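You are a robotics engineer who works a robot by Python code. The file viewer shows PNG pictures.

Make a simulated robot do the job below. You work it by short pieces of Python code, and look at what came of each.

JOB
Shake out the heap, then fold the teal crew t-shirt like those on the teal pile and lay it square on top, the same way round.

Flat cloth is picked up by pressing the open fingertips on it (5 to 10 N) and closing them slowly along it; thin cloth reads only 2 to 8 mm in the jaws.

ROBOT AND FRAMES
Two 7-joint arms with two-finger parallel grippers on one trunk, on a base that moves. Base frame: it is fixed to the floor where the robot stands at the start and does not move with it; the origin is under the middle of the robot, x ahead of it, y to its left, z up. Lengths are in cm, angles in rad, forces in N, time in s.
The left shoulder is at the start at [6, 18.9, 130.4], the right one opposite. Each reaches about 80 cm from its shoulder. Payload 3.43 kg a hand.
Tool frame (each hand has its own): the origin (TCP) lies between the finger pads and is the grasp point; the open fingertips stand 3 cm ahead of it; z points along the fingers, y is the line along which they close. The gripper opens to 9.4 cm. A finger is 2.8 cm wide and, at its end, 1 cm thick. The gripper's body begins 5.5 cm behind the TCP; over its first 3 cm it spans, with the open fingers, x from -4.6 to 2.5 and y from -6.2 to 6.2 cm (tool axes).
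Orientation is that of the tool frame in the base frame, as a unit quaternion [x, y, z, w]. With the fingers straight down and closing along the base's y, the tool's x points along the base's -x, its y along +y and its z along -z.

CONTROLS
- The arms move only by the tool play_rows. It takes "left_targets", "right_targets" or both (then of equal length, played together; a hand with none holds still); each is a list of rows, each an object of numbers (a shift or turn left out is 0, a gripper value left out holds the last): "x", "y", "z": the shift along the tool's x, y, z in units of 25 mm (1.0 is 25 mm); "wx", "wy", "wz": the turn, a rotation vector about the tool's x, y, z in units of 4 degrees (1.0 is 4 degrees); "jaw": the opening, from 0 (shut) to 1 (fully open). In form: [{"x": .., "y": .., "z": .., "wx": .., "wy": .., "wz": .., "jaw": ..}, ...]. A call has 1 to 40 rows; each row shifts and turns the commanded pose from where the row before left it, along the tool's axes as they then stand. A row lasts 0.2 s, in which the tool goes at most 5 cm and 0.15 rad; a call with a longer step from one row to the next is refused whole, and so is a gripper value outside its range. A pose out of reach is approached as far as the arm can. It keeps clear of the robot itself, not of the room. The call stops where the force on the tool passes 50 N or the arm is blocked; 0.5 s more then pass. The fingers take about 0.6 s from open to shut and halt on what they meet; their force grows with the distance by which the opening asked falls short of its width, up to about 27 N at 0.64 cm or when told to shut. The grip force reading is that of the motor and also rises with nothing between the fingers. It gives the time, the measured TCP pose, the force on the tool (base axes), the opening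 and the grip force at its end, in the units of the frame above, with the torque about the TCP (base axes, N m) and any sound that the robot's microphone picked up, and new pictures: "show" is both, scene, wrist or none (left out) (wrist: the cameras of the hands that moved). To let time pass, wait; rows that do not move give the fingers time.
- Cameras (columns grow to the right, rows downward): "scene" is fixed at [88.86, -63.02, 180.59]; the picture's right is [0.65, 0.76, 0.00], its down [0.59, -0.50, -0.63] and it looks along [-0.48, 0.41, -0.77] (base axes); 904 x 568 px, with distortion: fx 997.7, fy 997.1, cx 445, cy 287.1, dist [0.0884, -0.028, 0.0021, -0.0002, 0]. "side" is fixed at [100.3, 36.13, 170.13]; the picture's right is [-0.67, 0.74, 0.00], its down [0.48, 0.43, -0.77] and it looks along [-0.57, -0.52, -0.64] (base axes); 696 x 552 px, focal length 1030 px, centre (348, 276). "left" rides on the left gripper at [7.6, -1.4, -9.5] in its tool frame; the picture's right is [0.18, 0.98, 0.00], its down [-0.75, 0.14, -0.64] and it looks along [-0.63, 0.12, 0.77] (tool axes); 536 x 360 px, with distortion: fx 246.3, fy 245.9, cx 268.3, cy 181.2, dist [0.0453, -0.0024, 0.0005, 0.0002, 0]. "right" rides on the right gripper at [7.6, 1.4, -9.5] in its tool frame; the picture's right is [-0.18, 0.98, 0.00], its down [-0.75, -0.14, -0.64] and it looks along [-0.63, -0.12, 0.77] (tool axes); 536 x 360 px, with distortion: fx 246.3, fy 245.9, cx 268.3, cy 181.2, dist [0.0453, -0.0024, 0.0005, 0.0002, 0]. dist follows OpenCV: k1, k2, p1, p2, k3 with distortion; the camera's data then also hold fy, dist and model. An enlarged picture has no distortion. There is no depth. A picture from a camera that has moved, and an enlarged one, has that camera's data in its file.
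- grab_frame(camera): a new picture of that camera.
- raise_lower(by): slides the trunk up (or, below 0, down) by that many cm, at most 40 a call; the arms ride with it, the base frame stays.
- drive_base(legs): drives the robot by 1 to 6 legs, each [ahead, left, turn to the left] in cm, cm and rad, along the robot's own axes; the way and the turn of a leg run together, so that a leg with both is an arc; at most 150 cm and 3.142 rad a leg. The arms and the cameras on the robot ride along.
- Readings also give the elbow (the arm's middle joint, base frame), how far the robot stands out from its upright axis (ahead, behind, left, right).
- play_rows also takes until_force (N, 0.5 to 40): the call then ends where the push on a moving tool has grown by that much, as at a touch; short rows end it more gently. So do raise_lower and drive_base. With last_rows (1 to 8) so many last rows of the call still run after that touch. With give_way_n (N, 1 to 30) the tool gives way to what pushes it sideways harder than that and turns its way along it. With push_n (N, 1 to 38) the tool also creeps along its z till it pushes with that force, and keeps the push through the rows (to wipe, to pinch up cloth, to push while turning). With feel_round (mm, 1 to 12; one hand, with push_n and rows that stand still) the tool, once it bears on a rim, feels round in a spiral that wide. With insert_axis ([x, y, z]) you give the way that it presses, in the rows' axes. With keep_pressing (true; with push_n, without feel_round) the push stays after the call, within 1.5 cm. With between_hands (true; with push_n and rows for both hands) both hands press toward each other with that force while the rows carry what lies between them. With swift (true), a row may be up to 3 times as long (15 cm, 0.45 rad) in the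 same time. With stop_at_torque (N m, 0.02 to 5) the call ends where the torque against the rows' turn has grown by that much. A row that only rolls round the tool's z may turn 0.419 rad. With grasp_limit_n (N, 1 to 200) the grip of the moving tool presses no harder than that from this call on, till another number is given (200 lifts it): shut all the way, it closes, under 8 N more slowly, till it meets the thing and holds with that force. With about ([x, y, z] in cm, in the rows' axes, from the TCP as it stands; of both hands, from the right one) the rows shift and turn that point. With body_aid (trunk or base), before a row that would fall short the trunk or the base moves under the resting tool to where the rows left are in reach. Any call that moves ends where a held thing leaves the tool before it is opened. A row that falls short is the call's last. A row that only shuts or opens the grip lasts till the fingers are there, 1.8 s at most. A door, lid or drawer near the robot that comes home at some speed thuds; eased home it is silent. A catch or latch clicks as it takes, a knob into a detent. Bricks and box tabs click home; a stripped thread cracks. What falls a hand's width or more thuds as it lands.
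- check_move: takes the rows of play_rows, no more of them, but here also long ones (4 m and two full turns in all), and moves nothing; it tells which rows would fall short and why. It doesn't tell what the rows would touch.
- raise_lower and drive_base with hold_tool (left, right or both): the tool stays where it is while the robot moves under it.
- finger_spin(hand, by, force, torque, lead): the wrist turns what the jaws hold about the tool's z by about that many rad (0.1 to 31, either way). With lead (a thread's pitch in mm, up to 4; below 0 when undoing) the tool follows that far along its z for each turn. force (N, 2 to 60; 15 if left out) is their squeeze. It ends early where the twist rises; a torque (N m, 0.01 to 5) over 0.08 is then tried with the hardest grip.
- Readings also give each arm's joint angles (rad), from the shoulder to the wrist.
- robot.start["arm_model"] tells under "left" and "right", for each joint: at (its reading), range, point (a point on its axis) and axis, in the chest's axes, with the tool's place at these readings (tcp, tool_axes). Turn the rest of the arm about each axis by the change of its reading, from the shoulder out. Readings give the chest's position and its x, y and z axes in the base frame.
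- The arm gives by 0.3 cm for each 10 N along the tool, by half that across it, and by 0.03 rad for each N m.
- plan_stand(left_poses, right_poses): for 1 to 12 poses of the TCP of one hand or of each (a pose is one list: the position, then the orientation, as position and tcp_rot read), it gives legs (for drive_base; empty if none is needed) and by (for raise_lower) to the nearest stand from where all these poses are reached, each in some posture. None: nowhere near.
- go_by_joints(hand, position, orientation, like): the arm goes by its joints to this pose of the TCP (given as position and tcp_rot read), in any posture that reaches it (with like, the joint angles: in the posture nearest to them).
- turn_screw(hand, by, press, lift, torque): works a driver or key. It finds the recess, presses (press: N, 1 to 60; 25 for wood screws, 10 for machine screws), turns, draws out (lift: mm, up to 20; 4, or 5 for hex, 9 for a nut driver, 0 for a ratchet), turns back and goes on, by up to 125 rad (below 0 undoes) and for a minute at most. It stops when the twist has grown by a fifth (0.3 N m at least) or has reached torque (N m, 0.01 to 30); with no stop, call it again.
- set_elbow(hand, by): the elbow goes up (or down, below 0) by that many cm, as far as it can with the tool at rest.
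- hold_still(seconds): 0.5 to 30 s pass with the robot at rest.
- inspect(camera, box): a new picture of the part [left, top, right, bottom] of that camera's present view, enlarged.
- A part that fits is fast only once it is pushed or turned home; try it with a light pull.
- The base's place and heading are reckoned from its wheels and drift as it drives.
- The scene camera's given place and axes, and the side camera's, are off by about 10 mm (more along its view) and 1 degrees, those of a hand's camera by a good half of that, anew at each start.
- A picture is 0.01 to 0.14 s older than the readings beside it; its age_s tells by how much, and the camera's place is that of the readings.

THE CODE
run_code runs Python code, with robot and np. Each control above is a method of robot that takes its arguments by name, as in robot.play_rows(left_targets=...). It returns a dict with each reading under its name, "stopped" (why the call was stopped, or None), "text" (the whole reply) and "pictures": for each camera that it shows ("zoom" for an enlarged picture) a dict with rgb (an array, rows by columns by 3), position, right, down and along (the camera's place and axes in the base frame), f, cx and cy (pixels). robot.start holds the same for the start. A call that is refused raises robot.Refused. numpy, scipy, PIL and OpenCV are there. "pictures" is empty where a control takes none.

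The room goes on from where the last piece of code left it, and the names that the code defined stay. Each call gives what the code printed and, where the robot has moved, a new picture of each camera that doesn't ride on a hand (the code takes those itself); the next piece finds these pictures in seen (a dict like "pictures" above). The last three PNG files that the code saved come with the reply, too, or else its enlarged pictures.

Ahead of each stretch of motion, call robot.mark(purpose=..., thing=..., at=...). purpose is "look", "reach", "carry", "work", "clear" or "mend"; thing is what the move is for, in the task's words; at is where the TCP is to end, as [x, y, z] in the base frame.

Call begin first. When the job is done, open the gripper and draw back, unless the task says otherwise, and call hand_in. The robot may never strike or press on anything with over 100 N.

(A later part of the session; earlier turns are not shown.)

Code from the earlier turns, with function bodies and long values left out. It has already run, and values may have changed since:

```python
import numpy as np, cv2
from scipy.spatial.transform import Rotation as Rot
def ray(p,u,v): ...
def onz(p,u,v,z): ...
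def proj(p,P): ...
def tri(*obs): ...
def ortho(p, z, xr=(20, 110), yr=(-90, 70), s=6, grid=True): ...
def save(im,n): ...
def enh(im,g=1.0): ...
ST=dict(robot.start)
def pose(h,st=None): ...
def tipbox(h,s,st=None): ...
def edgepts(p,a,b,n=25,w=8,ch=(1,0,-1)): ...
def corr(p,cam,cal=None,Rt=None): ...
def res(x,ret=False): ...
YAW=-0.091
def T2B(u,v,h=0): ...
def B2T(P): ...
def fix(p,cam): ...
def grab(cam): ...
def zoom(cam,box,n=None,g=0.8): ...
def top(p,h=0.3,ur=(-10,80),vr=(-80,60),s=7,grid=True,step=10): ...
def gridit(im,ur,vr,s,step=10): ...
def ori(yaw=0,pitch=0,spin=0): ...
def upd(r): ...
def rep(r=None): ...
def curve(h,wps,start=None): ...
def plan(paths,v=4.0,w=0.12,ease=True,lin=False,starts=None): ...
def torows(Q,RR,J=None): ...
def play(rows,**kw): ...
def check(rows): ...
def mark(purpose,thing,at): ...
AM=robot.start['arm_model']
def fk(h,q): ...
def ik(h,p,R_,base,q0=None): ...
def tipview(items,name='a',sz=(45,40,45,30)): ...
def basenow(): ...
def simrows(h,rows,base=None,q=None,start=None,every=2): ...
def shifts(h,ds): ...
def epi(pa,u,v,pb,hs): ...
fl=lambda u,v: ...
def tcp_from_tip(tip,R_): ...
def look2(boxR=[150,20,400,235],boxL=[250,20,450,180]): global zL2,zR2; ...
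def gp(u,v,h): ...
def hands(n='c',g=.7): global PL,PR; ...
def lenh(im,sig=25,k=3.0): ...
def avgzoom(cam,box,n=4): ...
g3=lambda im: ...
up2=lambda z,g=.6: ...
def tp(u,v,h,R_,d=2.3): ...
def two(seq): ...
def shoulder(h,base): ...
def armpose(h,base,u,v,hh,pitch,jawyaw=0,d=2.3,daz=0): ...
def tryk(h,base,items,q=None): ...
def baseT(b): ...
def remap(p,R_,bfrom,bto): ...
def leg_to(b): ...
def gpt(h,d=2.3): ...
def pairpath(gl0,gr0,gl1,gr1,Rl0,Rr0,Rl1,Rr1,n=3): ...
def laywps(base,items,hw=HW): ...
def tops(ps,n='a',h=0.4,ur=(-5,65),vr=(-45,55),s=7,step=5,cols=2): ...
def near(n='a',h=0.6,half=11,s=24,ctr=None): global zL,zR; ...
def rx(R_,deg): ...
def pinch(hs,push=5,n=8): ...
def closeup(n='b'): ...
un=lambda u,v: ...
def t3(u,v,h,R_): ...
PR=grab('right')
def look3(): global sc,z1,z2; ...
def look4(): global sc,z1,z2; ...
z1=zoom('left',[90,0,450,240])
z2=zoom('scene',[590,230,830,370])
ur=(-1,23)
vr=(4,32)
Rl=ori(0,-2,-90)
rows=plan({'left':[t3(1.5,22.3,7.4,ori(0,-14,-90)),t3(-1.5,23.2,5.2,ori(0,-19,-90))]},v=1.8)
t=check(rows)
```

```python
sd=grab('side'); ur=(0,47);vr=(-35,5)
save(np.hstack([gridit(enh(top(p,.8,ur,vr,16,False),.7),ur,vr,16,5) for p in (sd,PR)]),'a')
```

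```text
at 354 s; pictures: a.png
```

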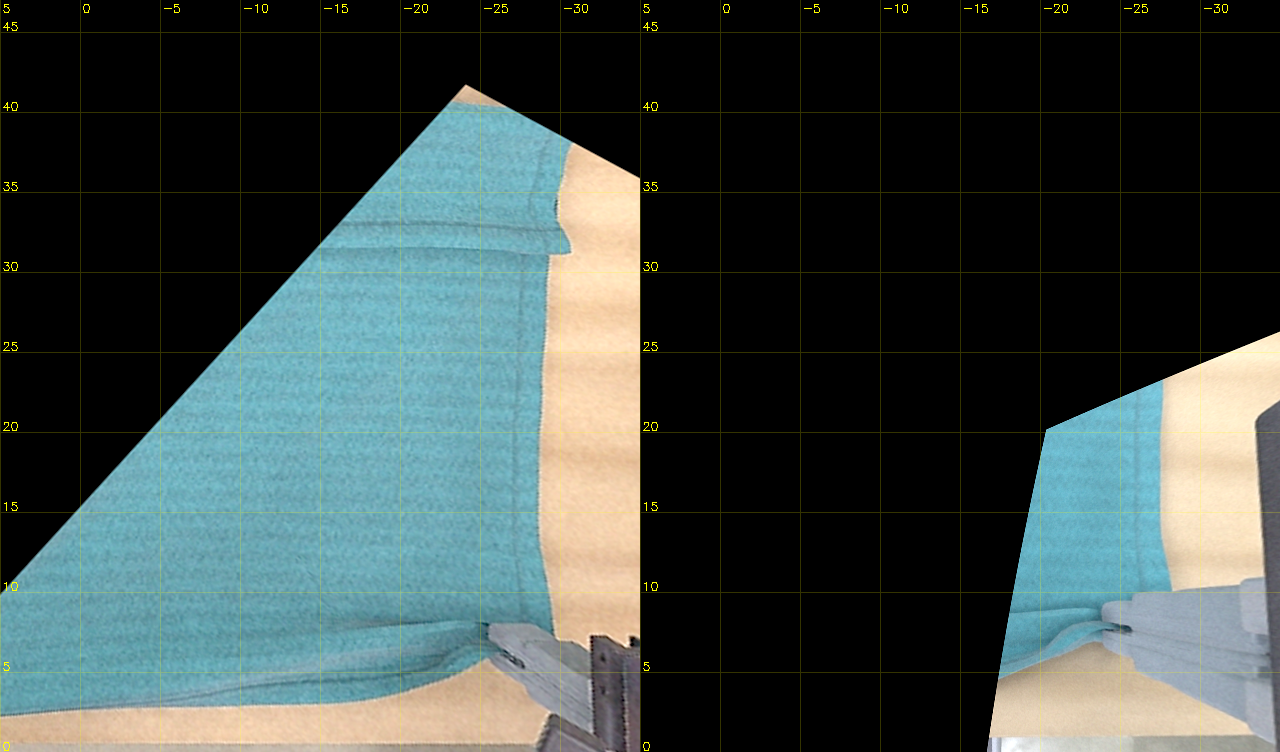

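```python
Rr=pose('right')[1]
rows=plan({'left':[t3(3.5,22.2,11.0,ori(0,-14,-90)),t3(11,21.0,14.3,ori(0,-8,-90)),t3(17.5,20.5,10.0,ori(0,-4,-90)),t3(23.2,20.3,4.6,ori(0,-2,-90))],
           'right':[t3(9.8,-24.9,4.8,Rr),t3(12.8,-24.9,6.1,Rr),t3(15.2,-24.9,4.7,Rr),t3(17.3,-24.9,2.7,Rr)]},v=2.8)
t=check(rows); print(t)
if 'every row' in t:
    mark('work','near side of the teal t-shirt',T2B(23.3,20.3,7.6)); r=play(rows); rep(r)
look4()
```

```text
every row is in reach
stopped: None | sound: []
left T [23.3 20.3  7.6] z [-0.03  0.   -1.  ] y [ 0.99 -0.1  -0.03] F [-0.3, -0.3, 0.3] w 0.66 g 3.0 q [0.002, 1.457, 0.141, 0.944, 0.003, 0.63, -1.588]
right T [ 17.4 -24.9   5.6] z [-0.05  0.01 -1.  ] y [ 0.99 -0.09 -0.05] F [-0.2, 0.3, 0.0] w 0.31 g 24.7 q [0.168, 1.265, 0.466, 0.991, -0.012, 0.463, 1.422]
t 357.3 base [5.44, 0.34, -0.083] chest [5.9, 0.39, 130.83]
at 358 s; pictures: scene, side, a.png, b.png, c.png
```

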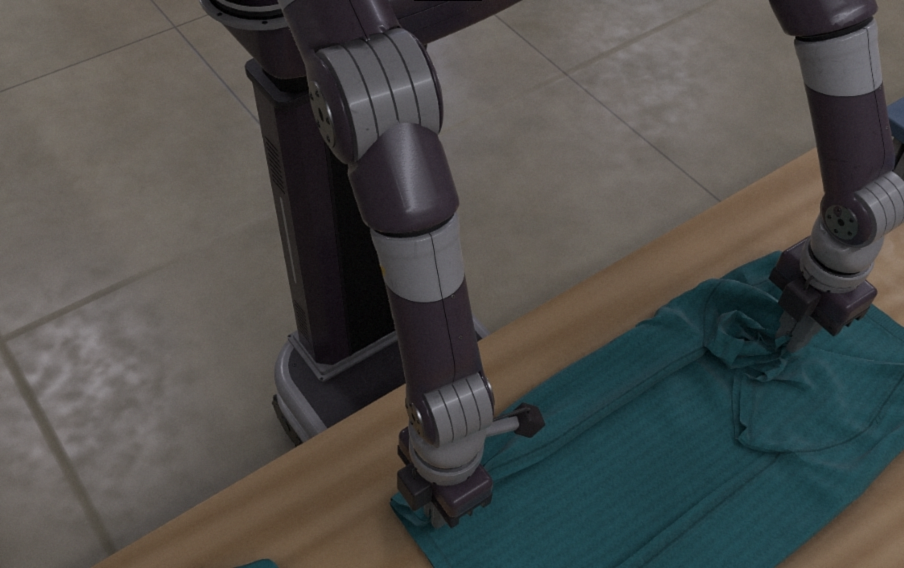

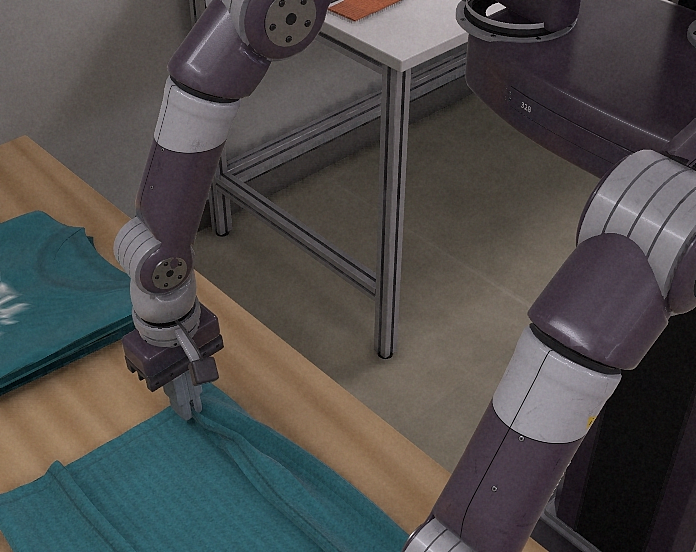

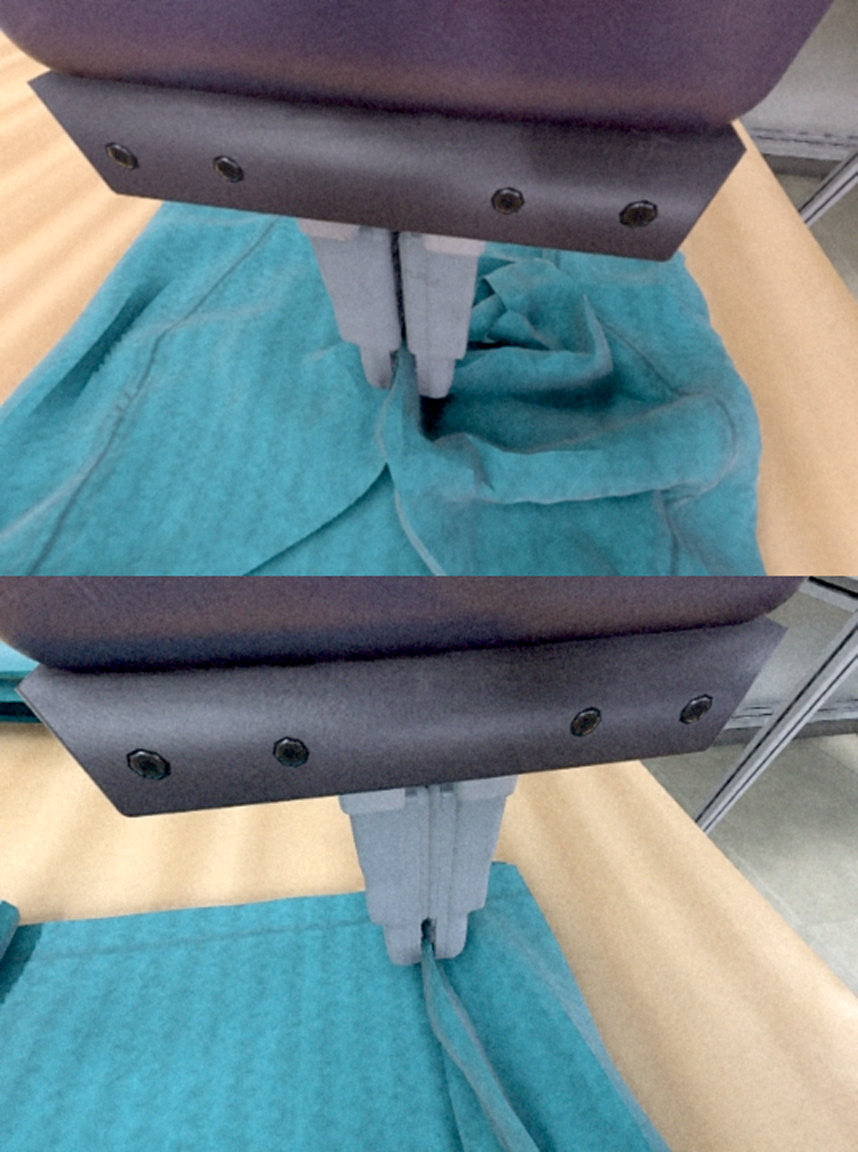

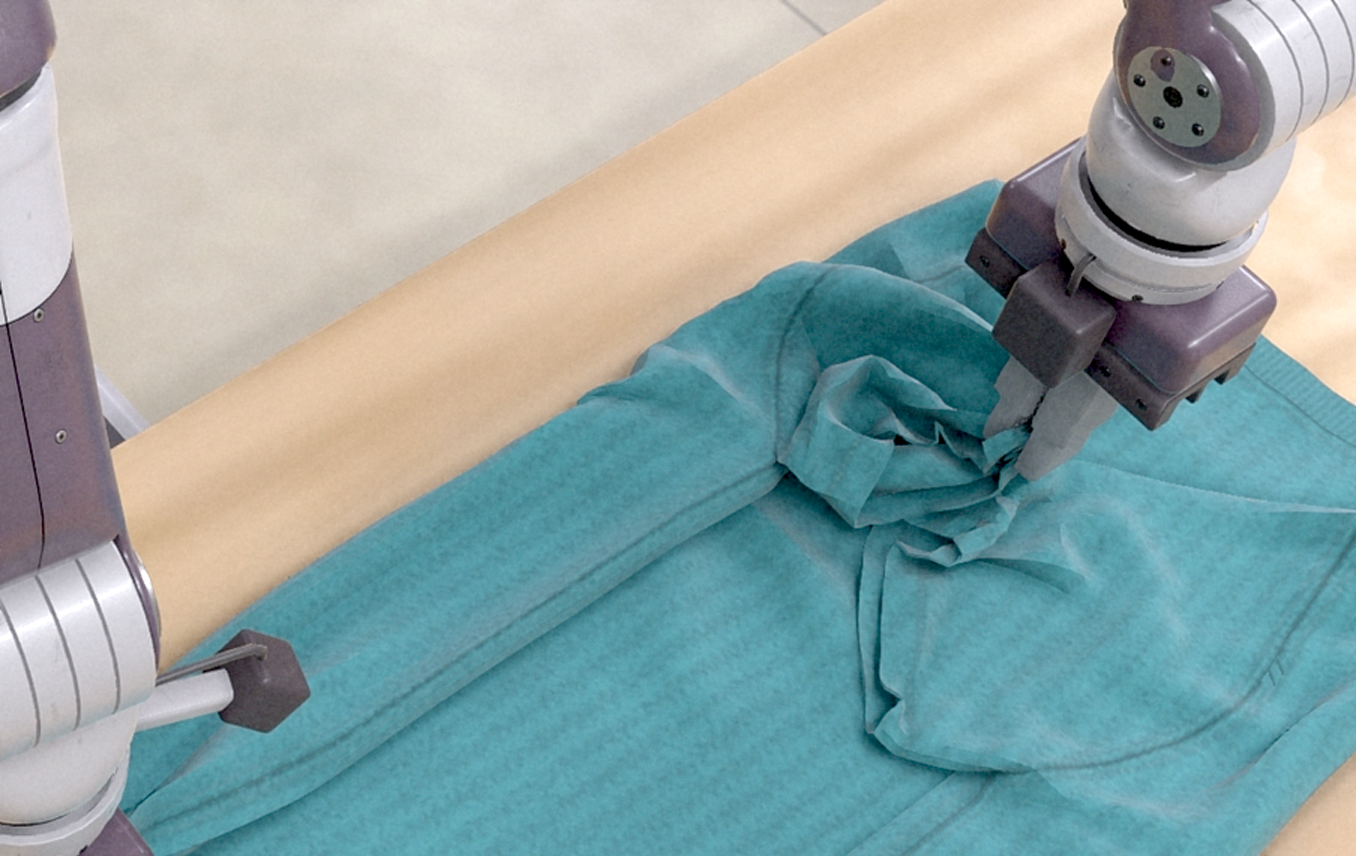

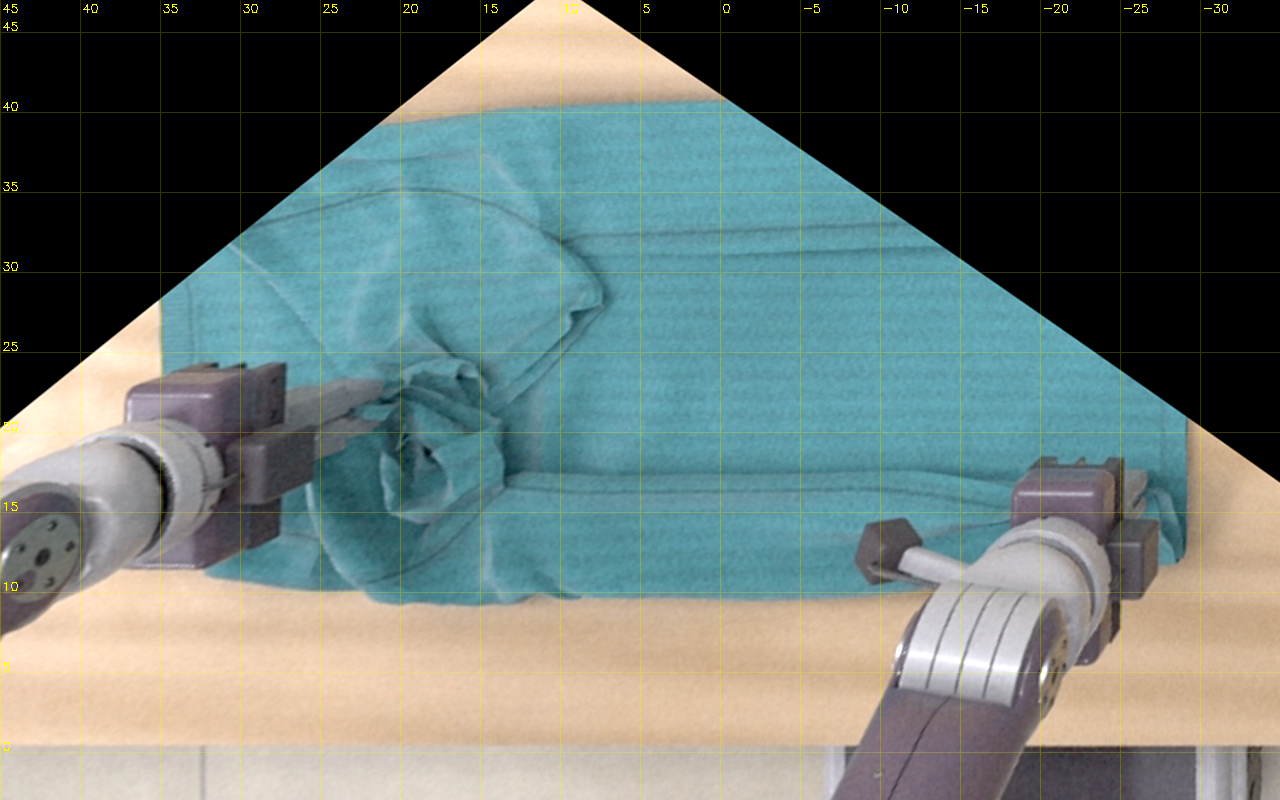

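```python
rows=plan({'left':[t3(27.3,21.6,3.8,ori(0,2,-90))],'right':[t3(18.8,-25.1,2.4,Rr)]},v=1.4)
t=check(rows); print(t)
if 'every row' in t: r=play(rows); rep(r)
look4()
```

```text
every row is in reach
stopped: None | sound: []
left T [27.3 21.6  6.8] z [ 0.03 -0.01 -1.  ] y [ 1.   -0.09  0.03] F [-0.4, -0.5, -0.2] w 0.66 g 2.6 q [0.026, 1.627, 0.04, 0.726, 0.005, 0.714, -1.607]
right T [ 19.  -25.    5.5] z [-0.05 -0.   -1.  ] y [ 0.99 -0.09 -0.05] F [-0.2, 0.3, -0.3] w 0.31 g 25.2 q [0.161, 1.326, 0.414, 0.92, -0.024, 0.531, 1.438]
t 358.8 base [5.44, 0.34, -0.083] chest [5.93, 0.4, 130.83]
at 359 s; pictures: scene, side, a.png, b.png, c.png
```

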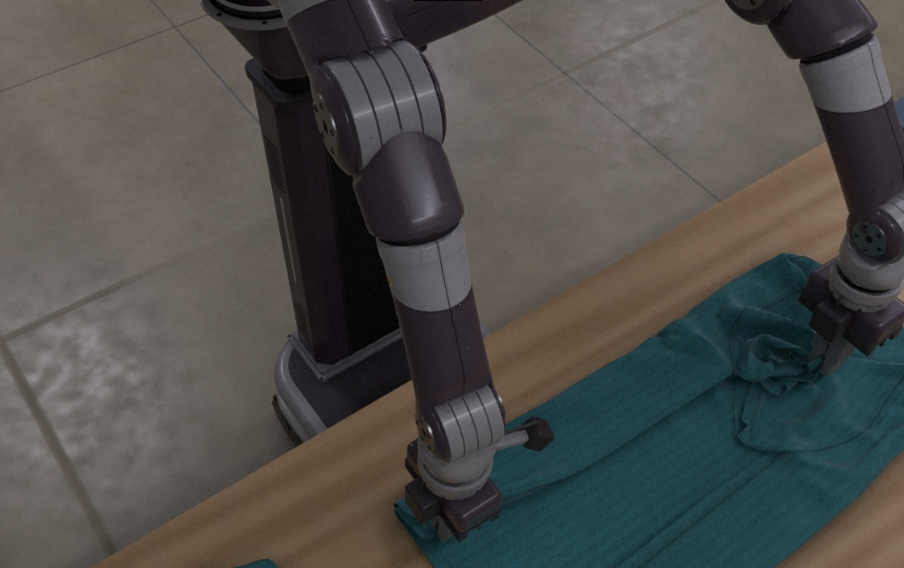

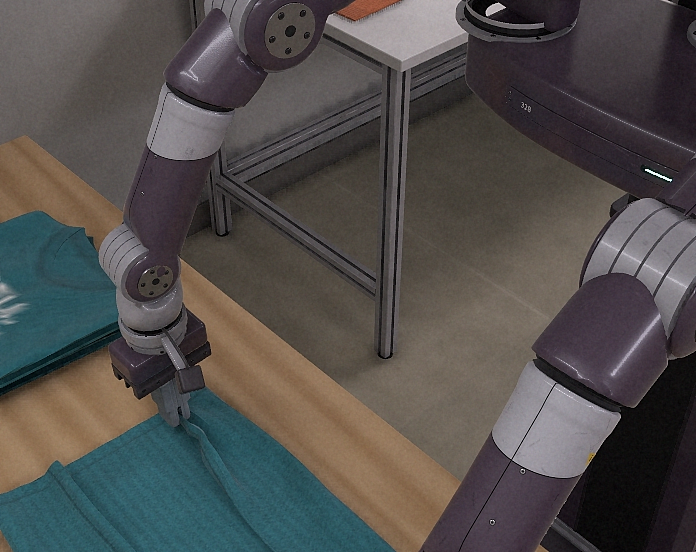

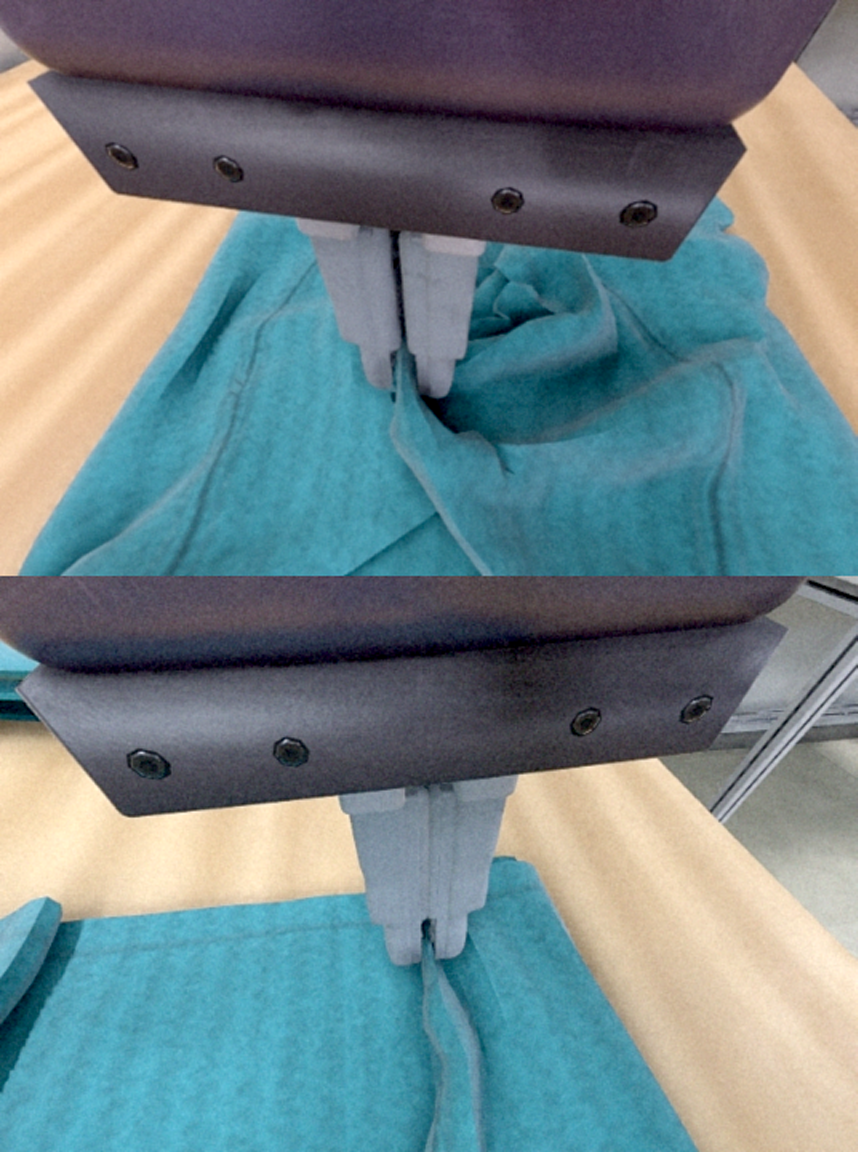

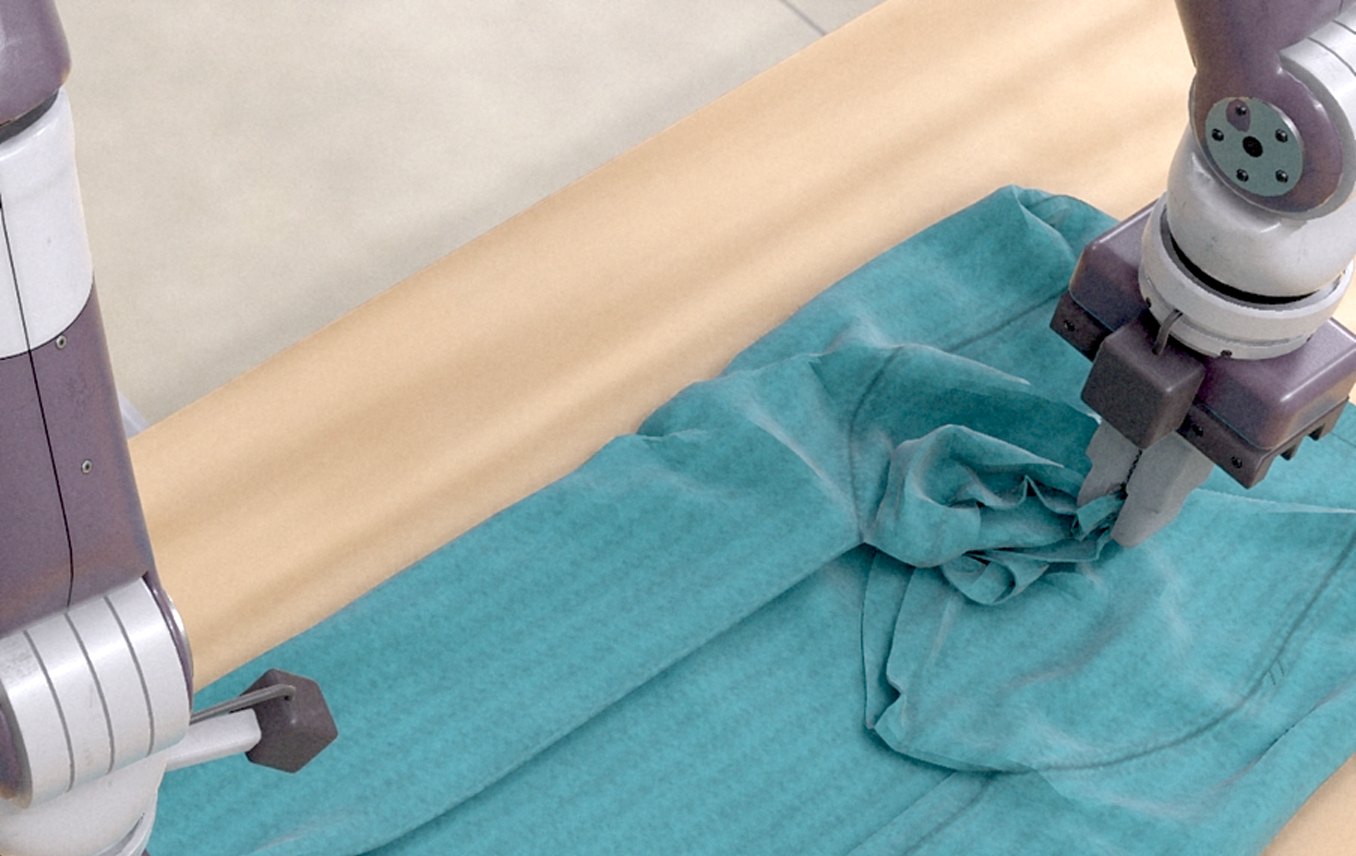

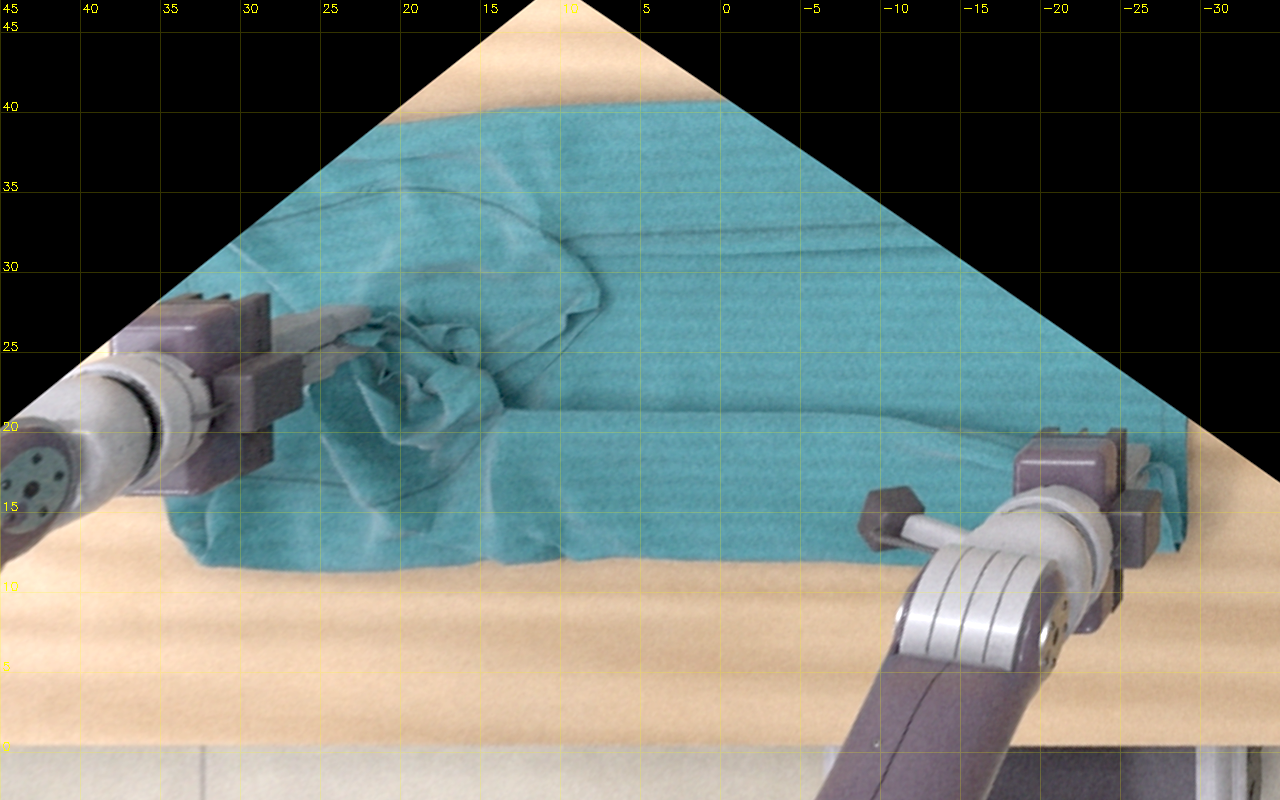

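```python
Rl=ori(0,4,-90)
rows=plan({'left':[t3(28.2,19.6,2.7,Rl)],'right':[t3(19.3,-25.1,1.7,Rr)]},v=1.3)
t=check(rows); print(t)
if 'every row' in t:
    r=play(rows); rep(r)
    mark('clear','near side of the teal t-shirt',T2B(29,19,12))
    r=play({'left':[{'jaw':0.22},{'jaw':0.45},{}],'right':[{'jaw':0.18},{'jaw':0.33},{}]})
    rows=plan({'left':[t3(29.6,19.2,3.4,ori(0,7,-90)),t3(30,19,5.5,ori(0,7,-90)),t3(28.5,18.5,9,Rl)],'right':[t3(21.3,-25.1,1.9,Rr),t3(22.6,-25,3.5,Rr),t3(22.8,-24.5,8,Rr)]},v=2.2)
    t=check(rows); print(t)
    if 'every row' in t: r=play(rows); rep(r)
look4()
```

```text
every row is in reach
stopped: None | sound: []
left T [28.  19.7  5.7] z [ 0.07 -0.   -1.  ] y [ 0.99 -0.09  0.07] F [-0.3, 0.1, 0.1] w 0.66 g 3.2 q [-0.012, 1.682, 0.023, 0.668, -0.003, 0.695, -1.562]
right T [ 19.5 -25.1   4.6] z [-0.06  0.01 -1.  ] y [ 0.99 -0.09 -0.06] F [-0.3, 0.4, -0.1] w 0.31 g 25.2 q [0.168, 1.382, 0.384, 0.871, -0.002, 0.562, 1.412]
t 360.4 base [5.44, 0.35, -0.083] chest [5.92, 0.39, 130.84]
every row is in reach
stopped: None | sound: []
left T [28.3 18.5 12. ] z [ 0.07 -0.   -1.  ] y [ 0.99 -0.1   0.07] F [0.1, -0.1, -0.1] w 4.29 g 0.2 q [-0.035, 1.424, 0.098, 0.883, -0.007, 0.656, -1.543]
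right T [ 22.8 -24.5  11.1] z [-0.04  0.01 -1.  ] y [ 1.   -0.09 -0.04] F [0.0, -0.1, -0.3] w 3.12 g 0.2 q [0.145, 1.262, 0.344, 0.906, 0.005, 0.672, 1.429]
t 363.8 base [5.44, 0.34, -0.083] chest [5.93, 0.38, 130.83]
at 364 s; pictures: scene, side, a.png, b.png, c.png
```

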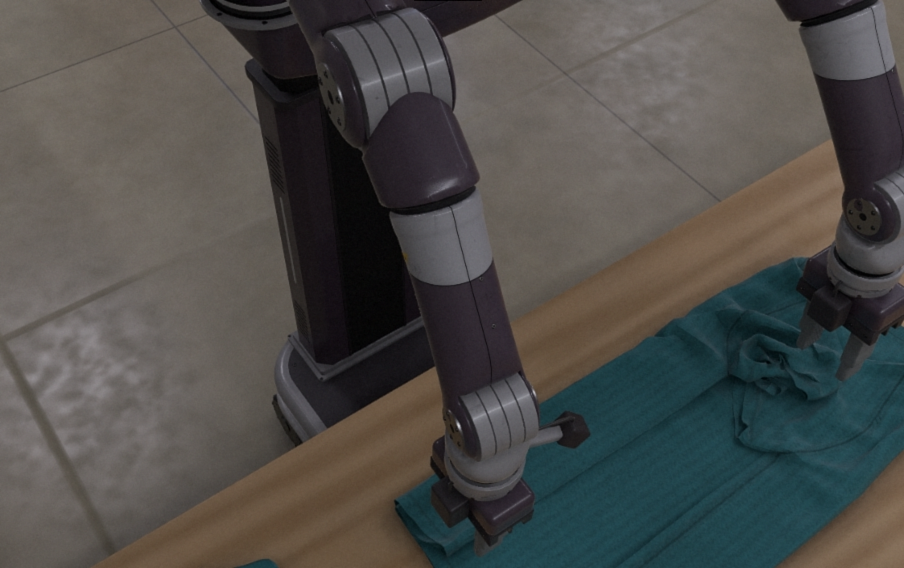

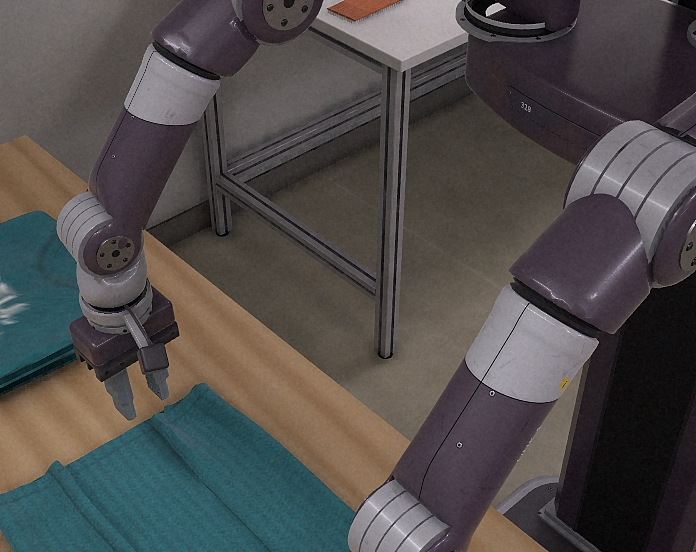

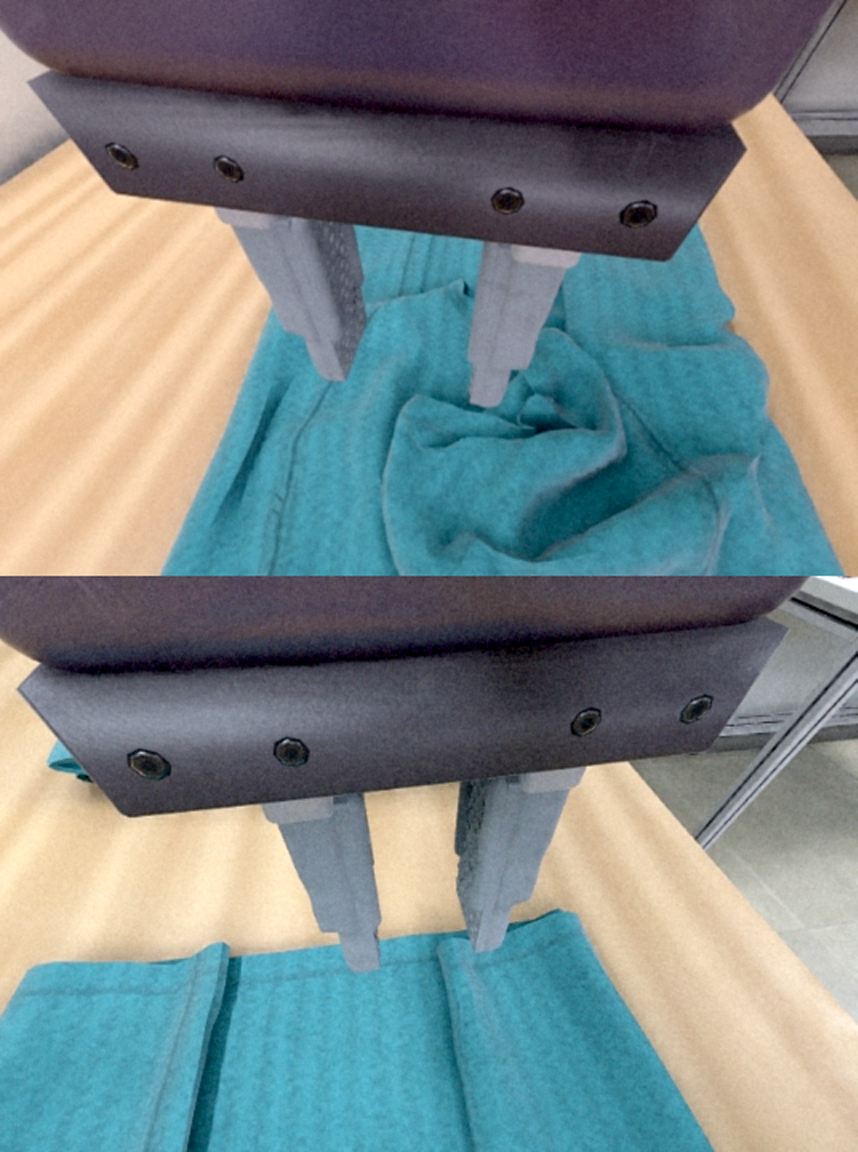

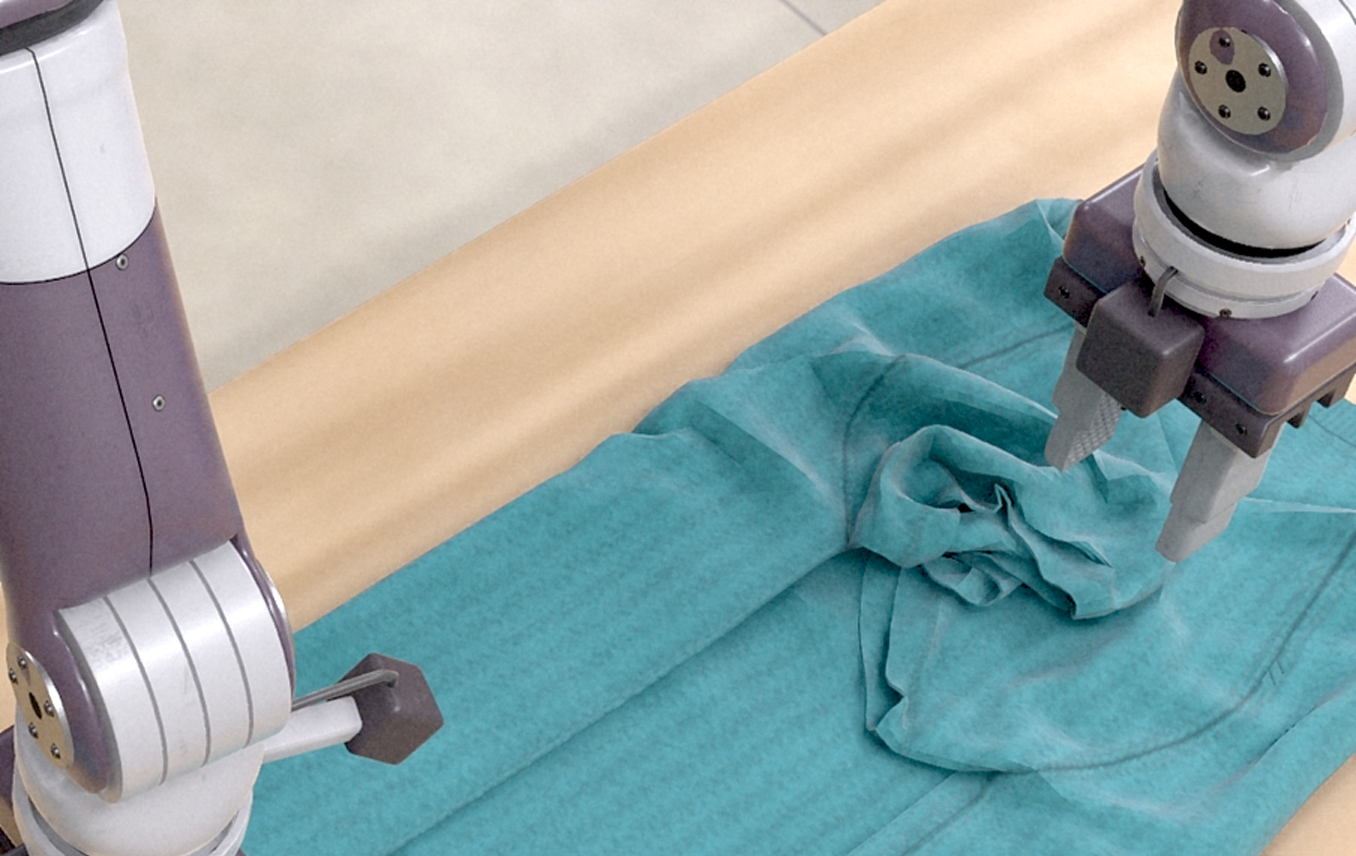

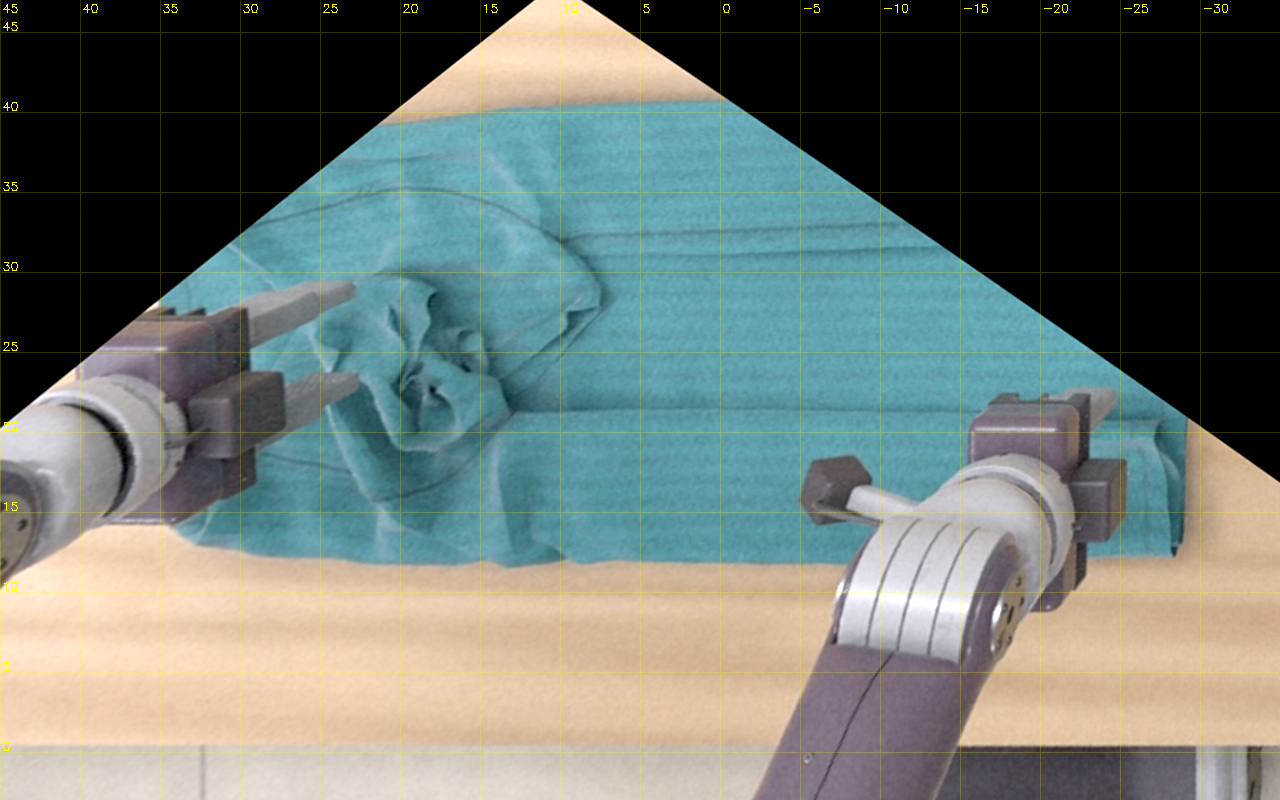

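```python
z1=zoom('left',[150,0,400,190]); z2=zoom('scene',[710,305,850,415])
save(cv2.resize(enh(z1['rgb'][::-1,::-1],.7),None,fx=2.2,fy=2.2,interpolation=cv2.INTER_CUBIC),'a'); save(cv2.resize(enh(z2['rgb'],.6),None,fx=1.4,fy=1.4,interpolation=cv2.INTER_CUBIC),'b')
ur=(12,32);vr=(6,28)
save(np.vstack([np.hstack([gridit(enh(top(z,hh,ur,vr,26,False),.7),ur,vr,26,2) for z in (z1,z2)]) for hh in (2.0,4.0)]),'c')
```

```text
at 364 s; pictures: a.png, b.png, c.png
```

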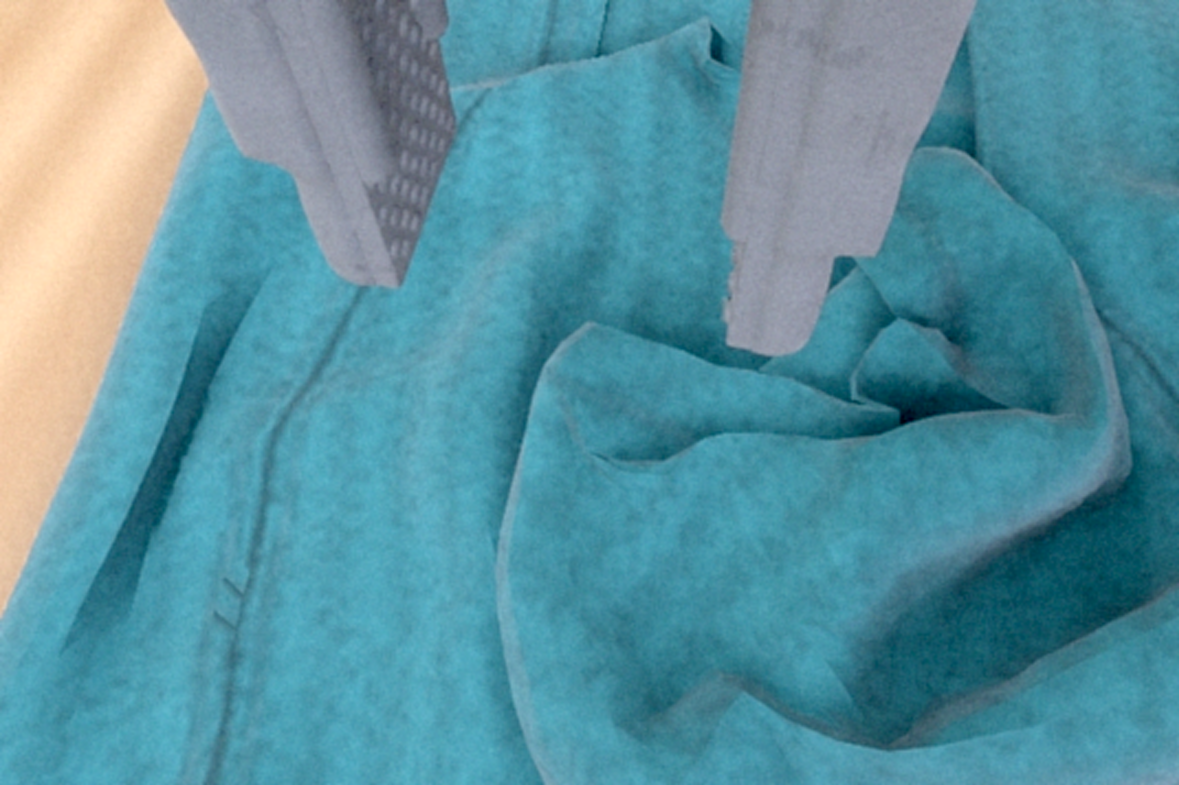

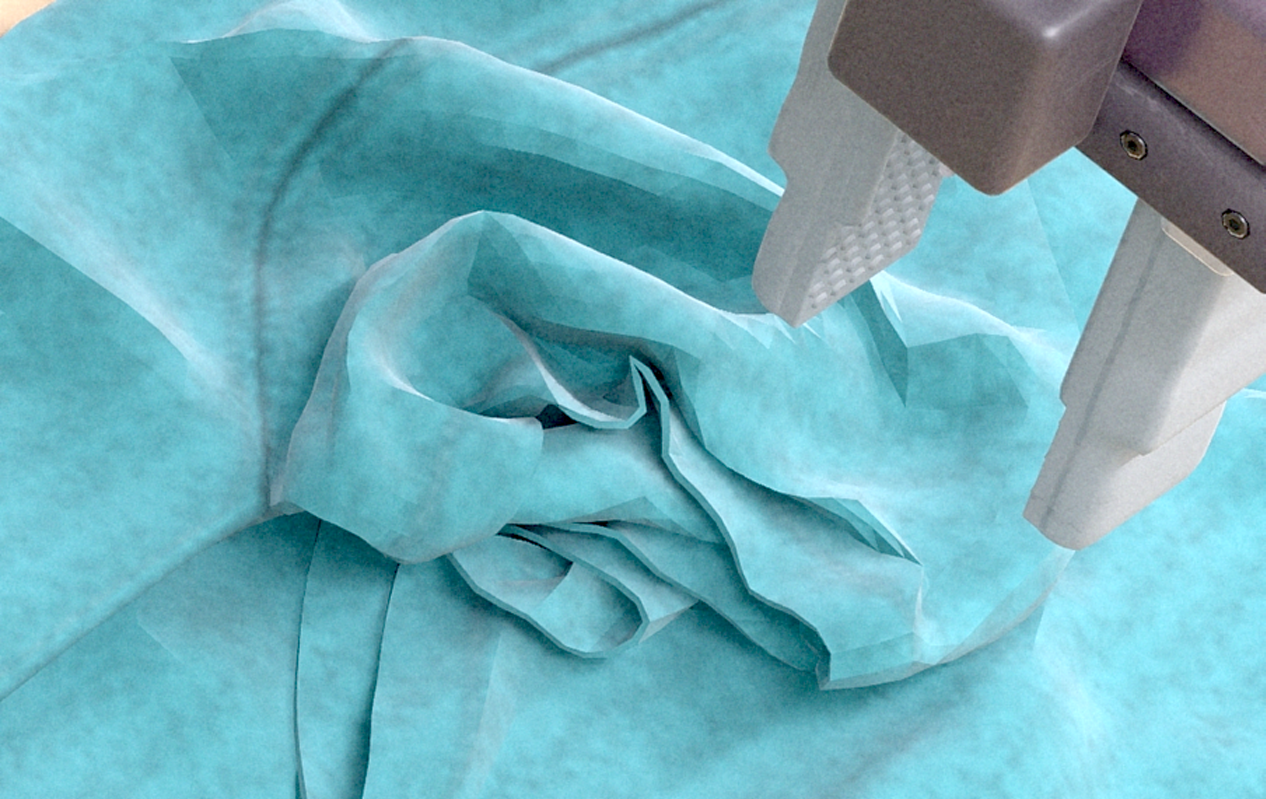

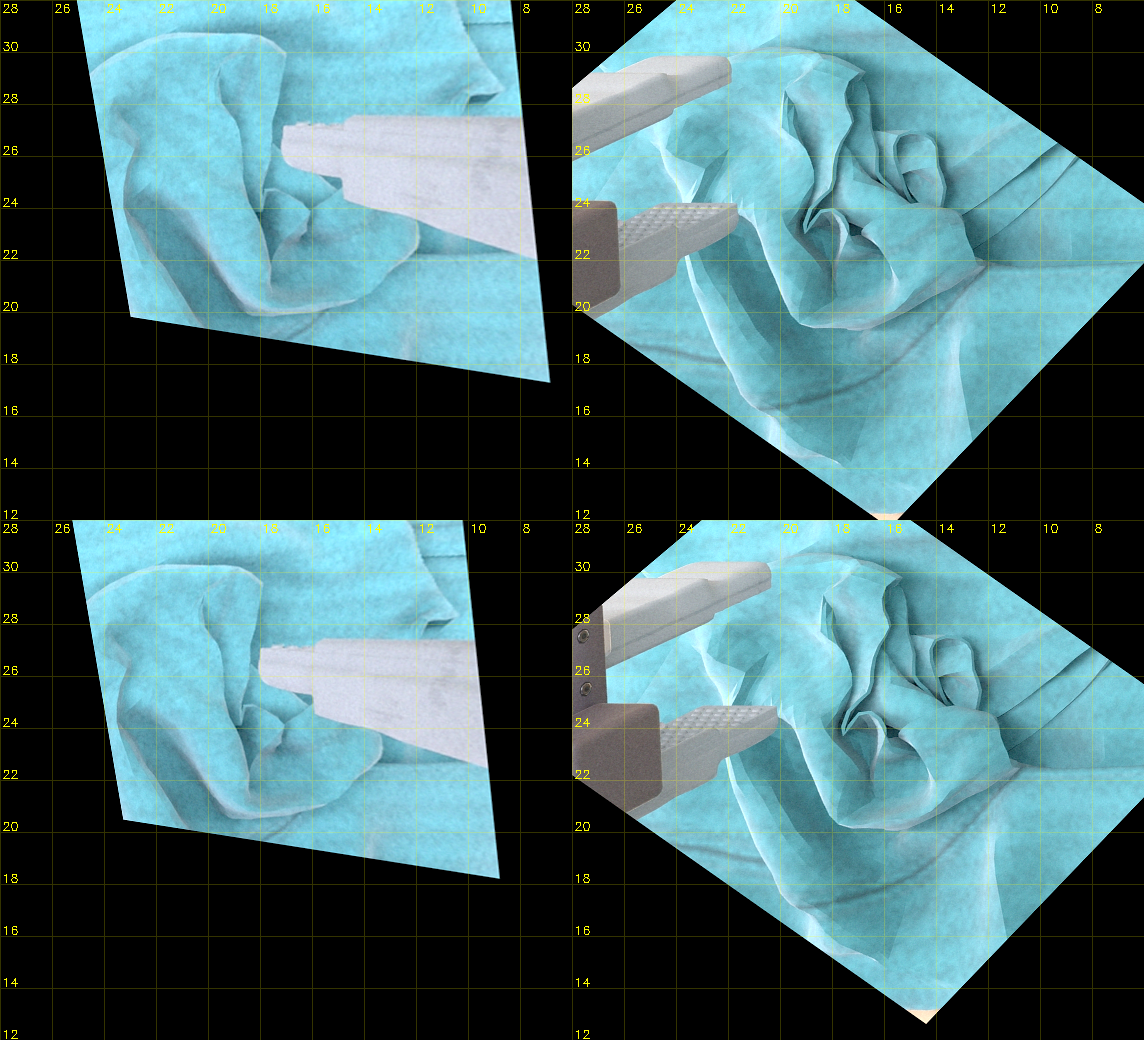

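```python
def links(h,q,base):
    Rb=Rot.from_euler('z',YAW+np.radians(base[2])); c=T2B(base[0],base[1]); c[2]=base[3]
    A=AM[h]; pts=[np.array(p,float) for p in A['point']]+[np.array(A['tcp'],float)]; ax=[np.array(a,float) for a in A['axis']]
    for i in range(7):
        Rj=Rot.from_rotvec(ax[i]*(q[i]-A['at'][i]))
        for k in range(i+1,8):
            pts[k]=pts[i]+Rj.apply(pts[k]-pts[i])
            if k<7: ax[k]=Rj.apply(ax[k])
    return np.array([B2T(c+Rb.apply(p)) for p in pts])
for h in('left','right'): print(links(h,ST[h+'_joint angles'],basenow()).round(1))
```

```text
[[-25.8  19.9  40.8]
 [-25.8  20.   50.8]
 [-10.1  19.5  53.1]
 [  6.   19.1  50.4]
 [ 14.3  18.9  46.4]
 [ 26.7  18.5  32.7]
 [ 27.3  18.5  25.8]
 [ 28.4  18.5  12.3]]
[[-25.4 -17.8  40.8]
 [-25.5 -17.8  50.8]
 [-10.5 -19.9  55.6]
 [  5.1 -22.   51.6]
 [ 13.  -23.1  46.7]
 [ 23.7 -24.6  31.8]
 [ 23.4 -24.5  24.8]
 [ 22.9 -24.4  11.3]]
at 364 s; pictures: none, as the robot has not moved
```

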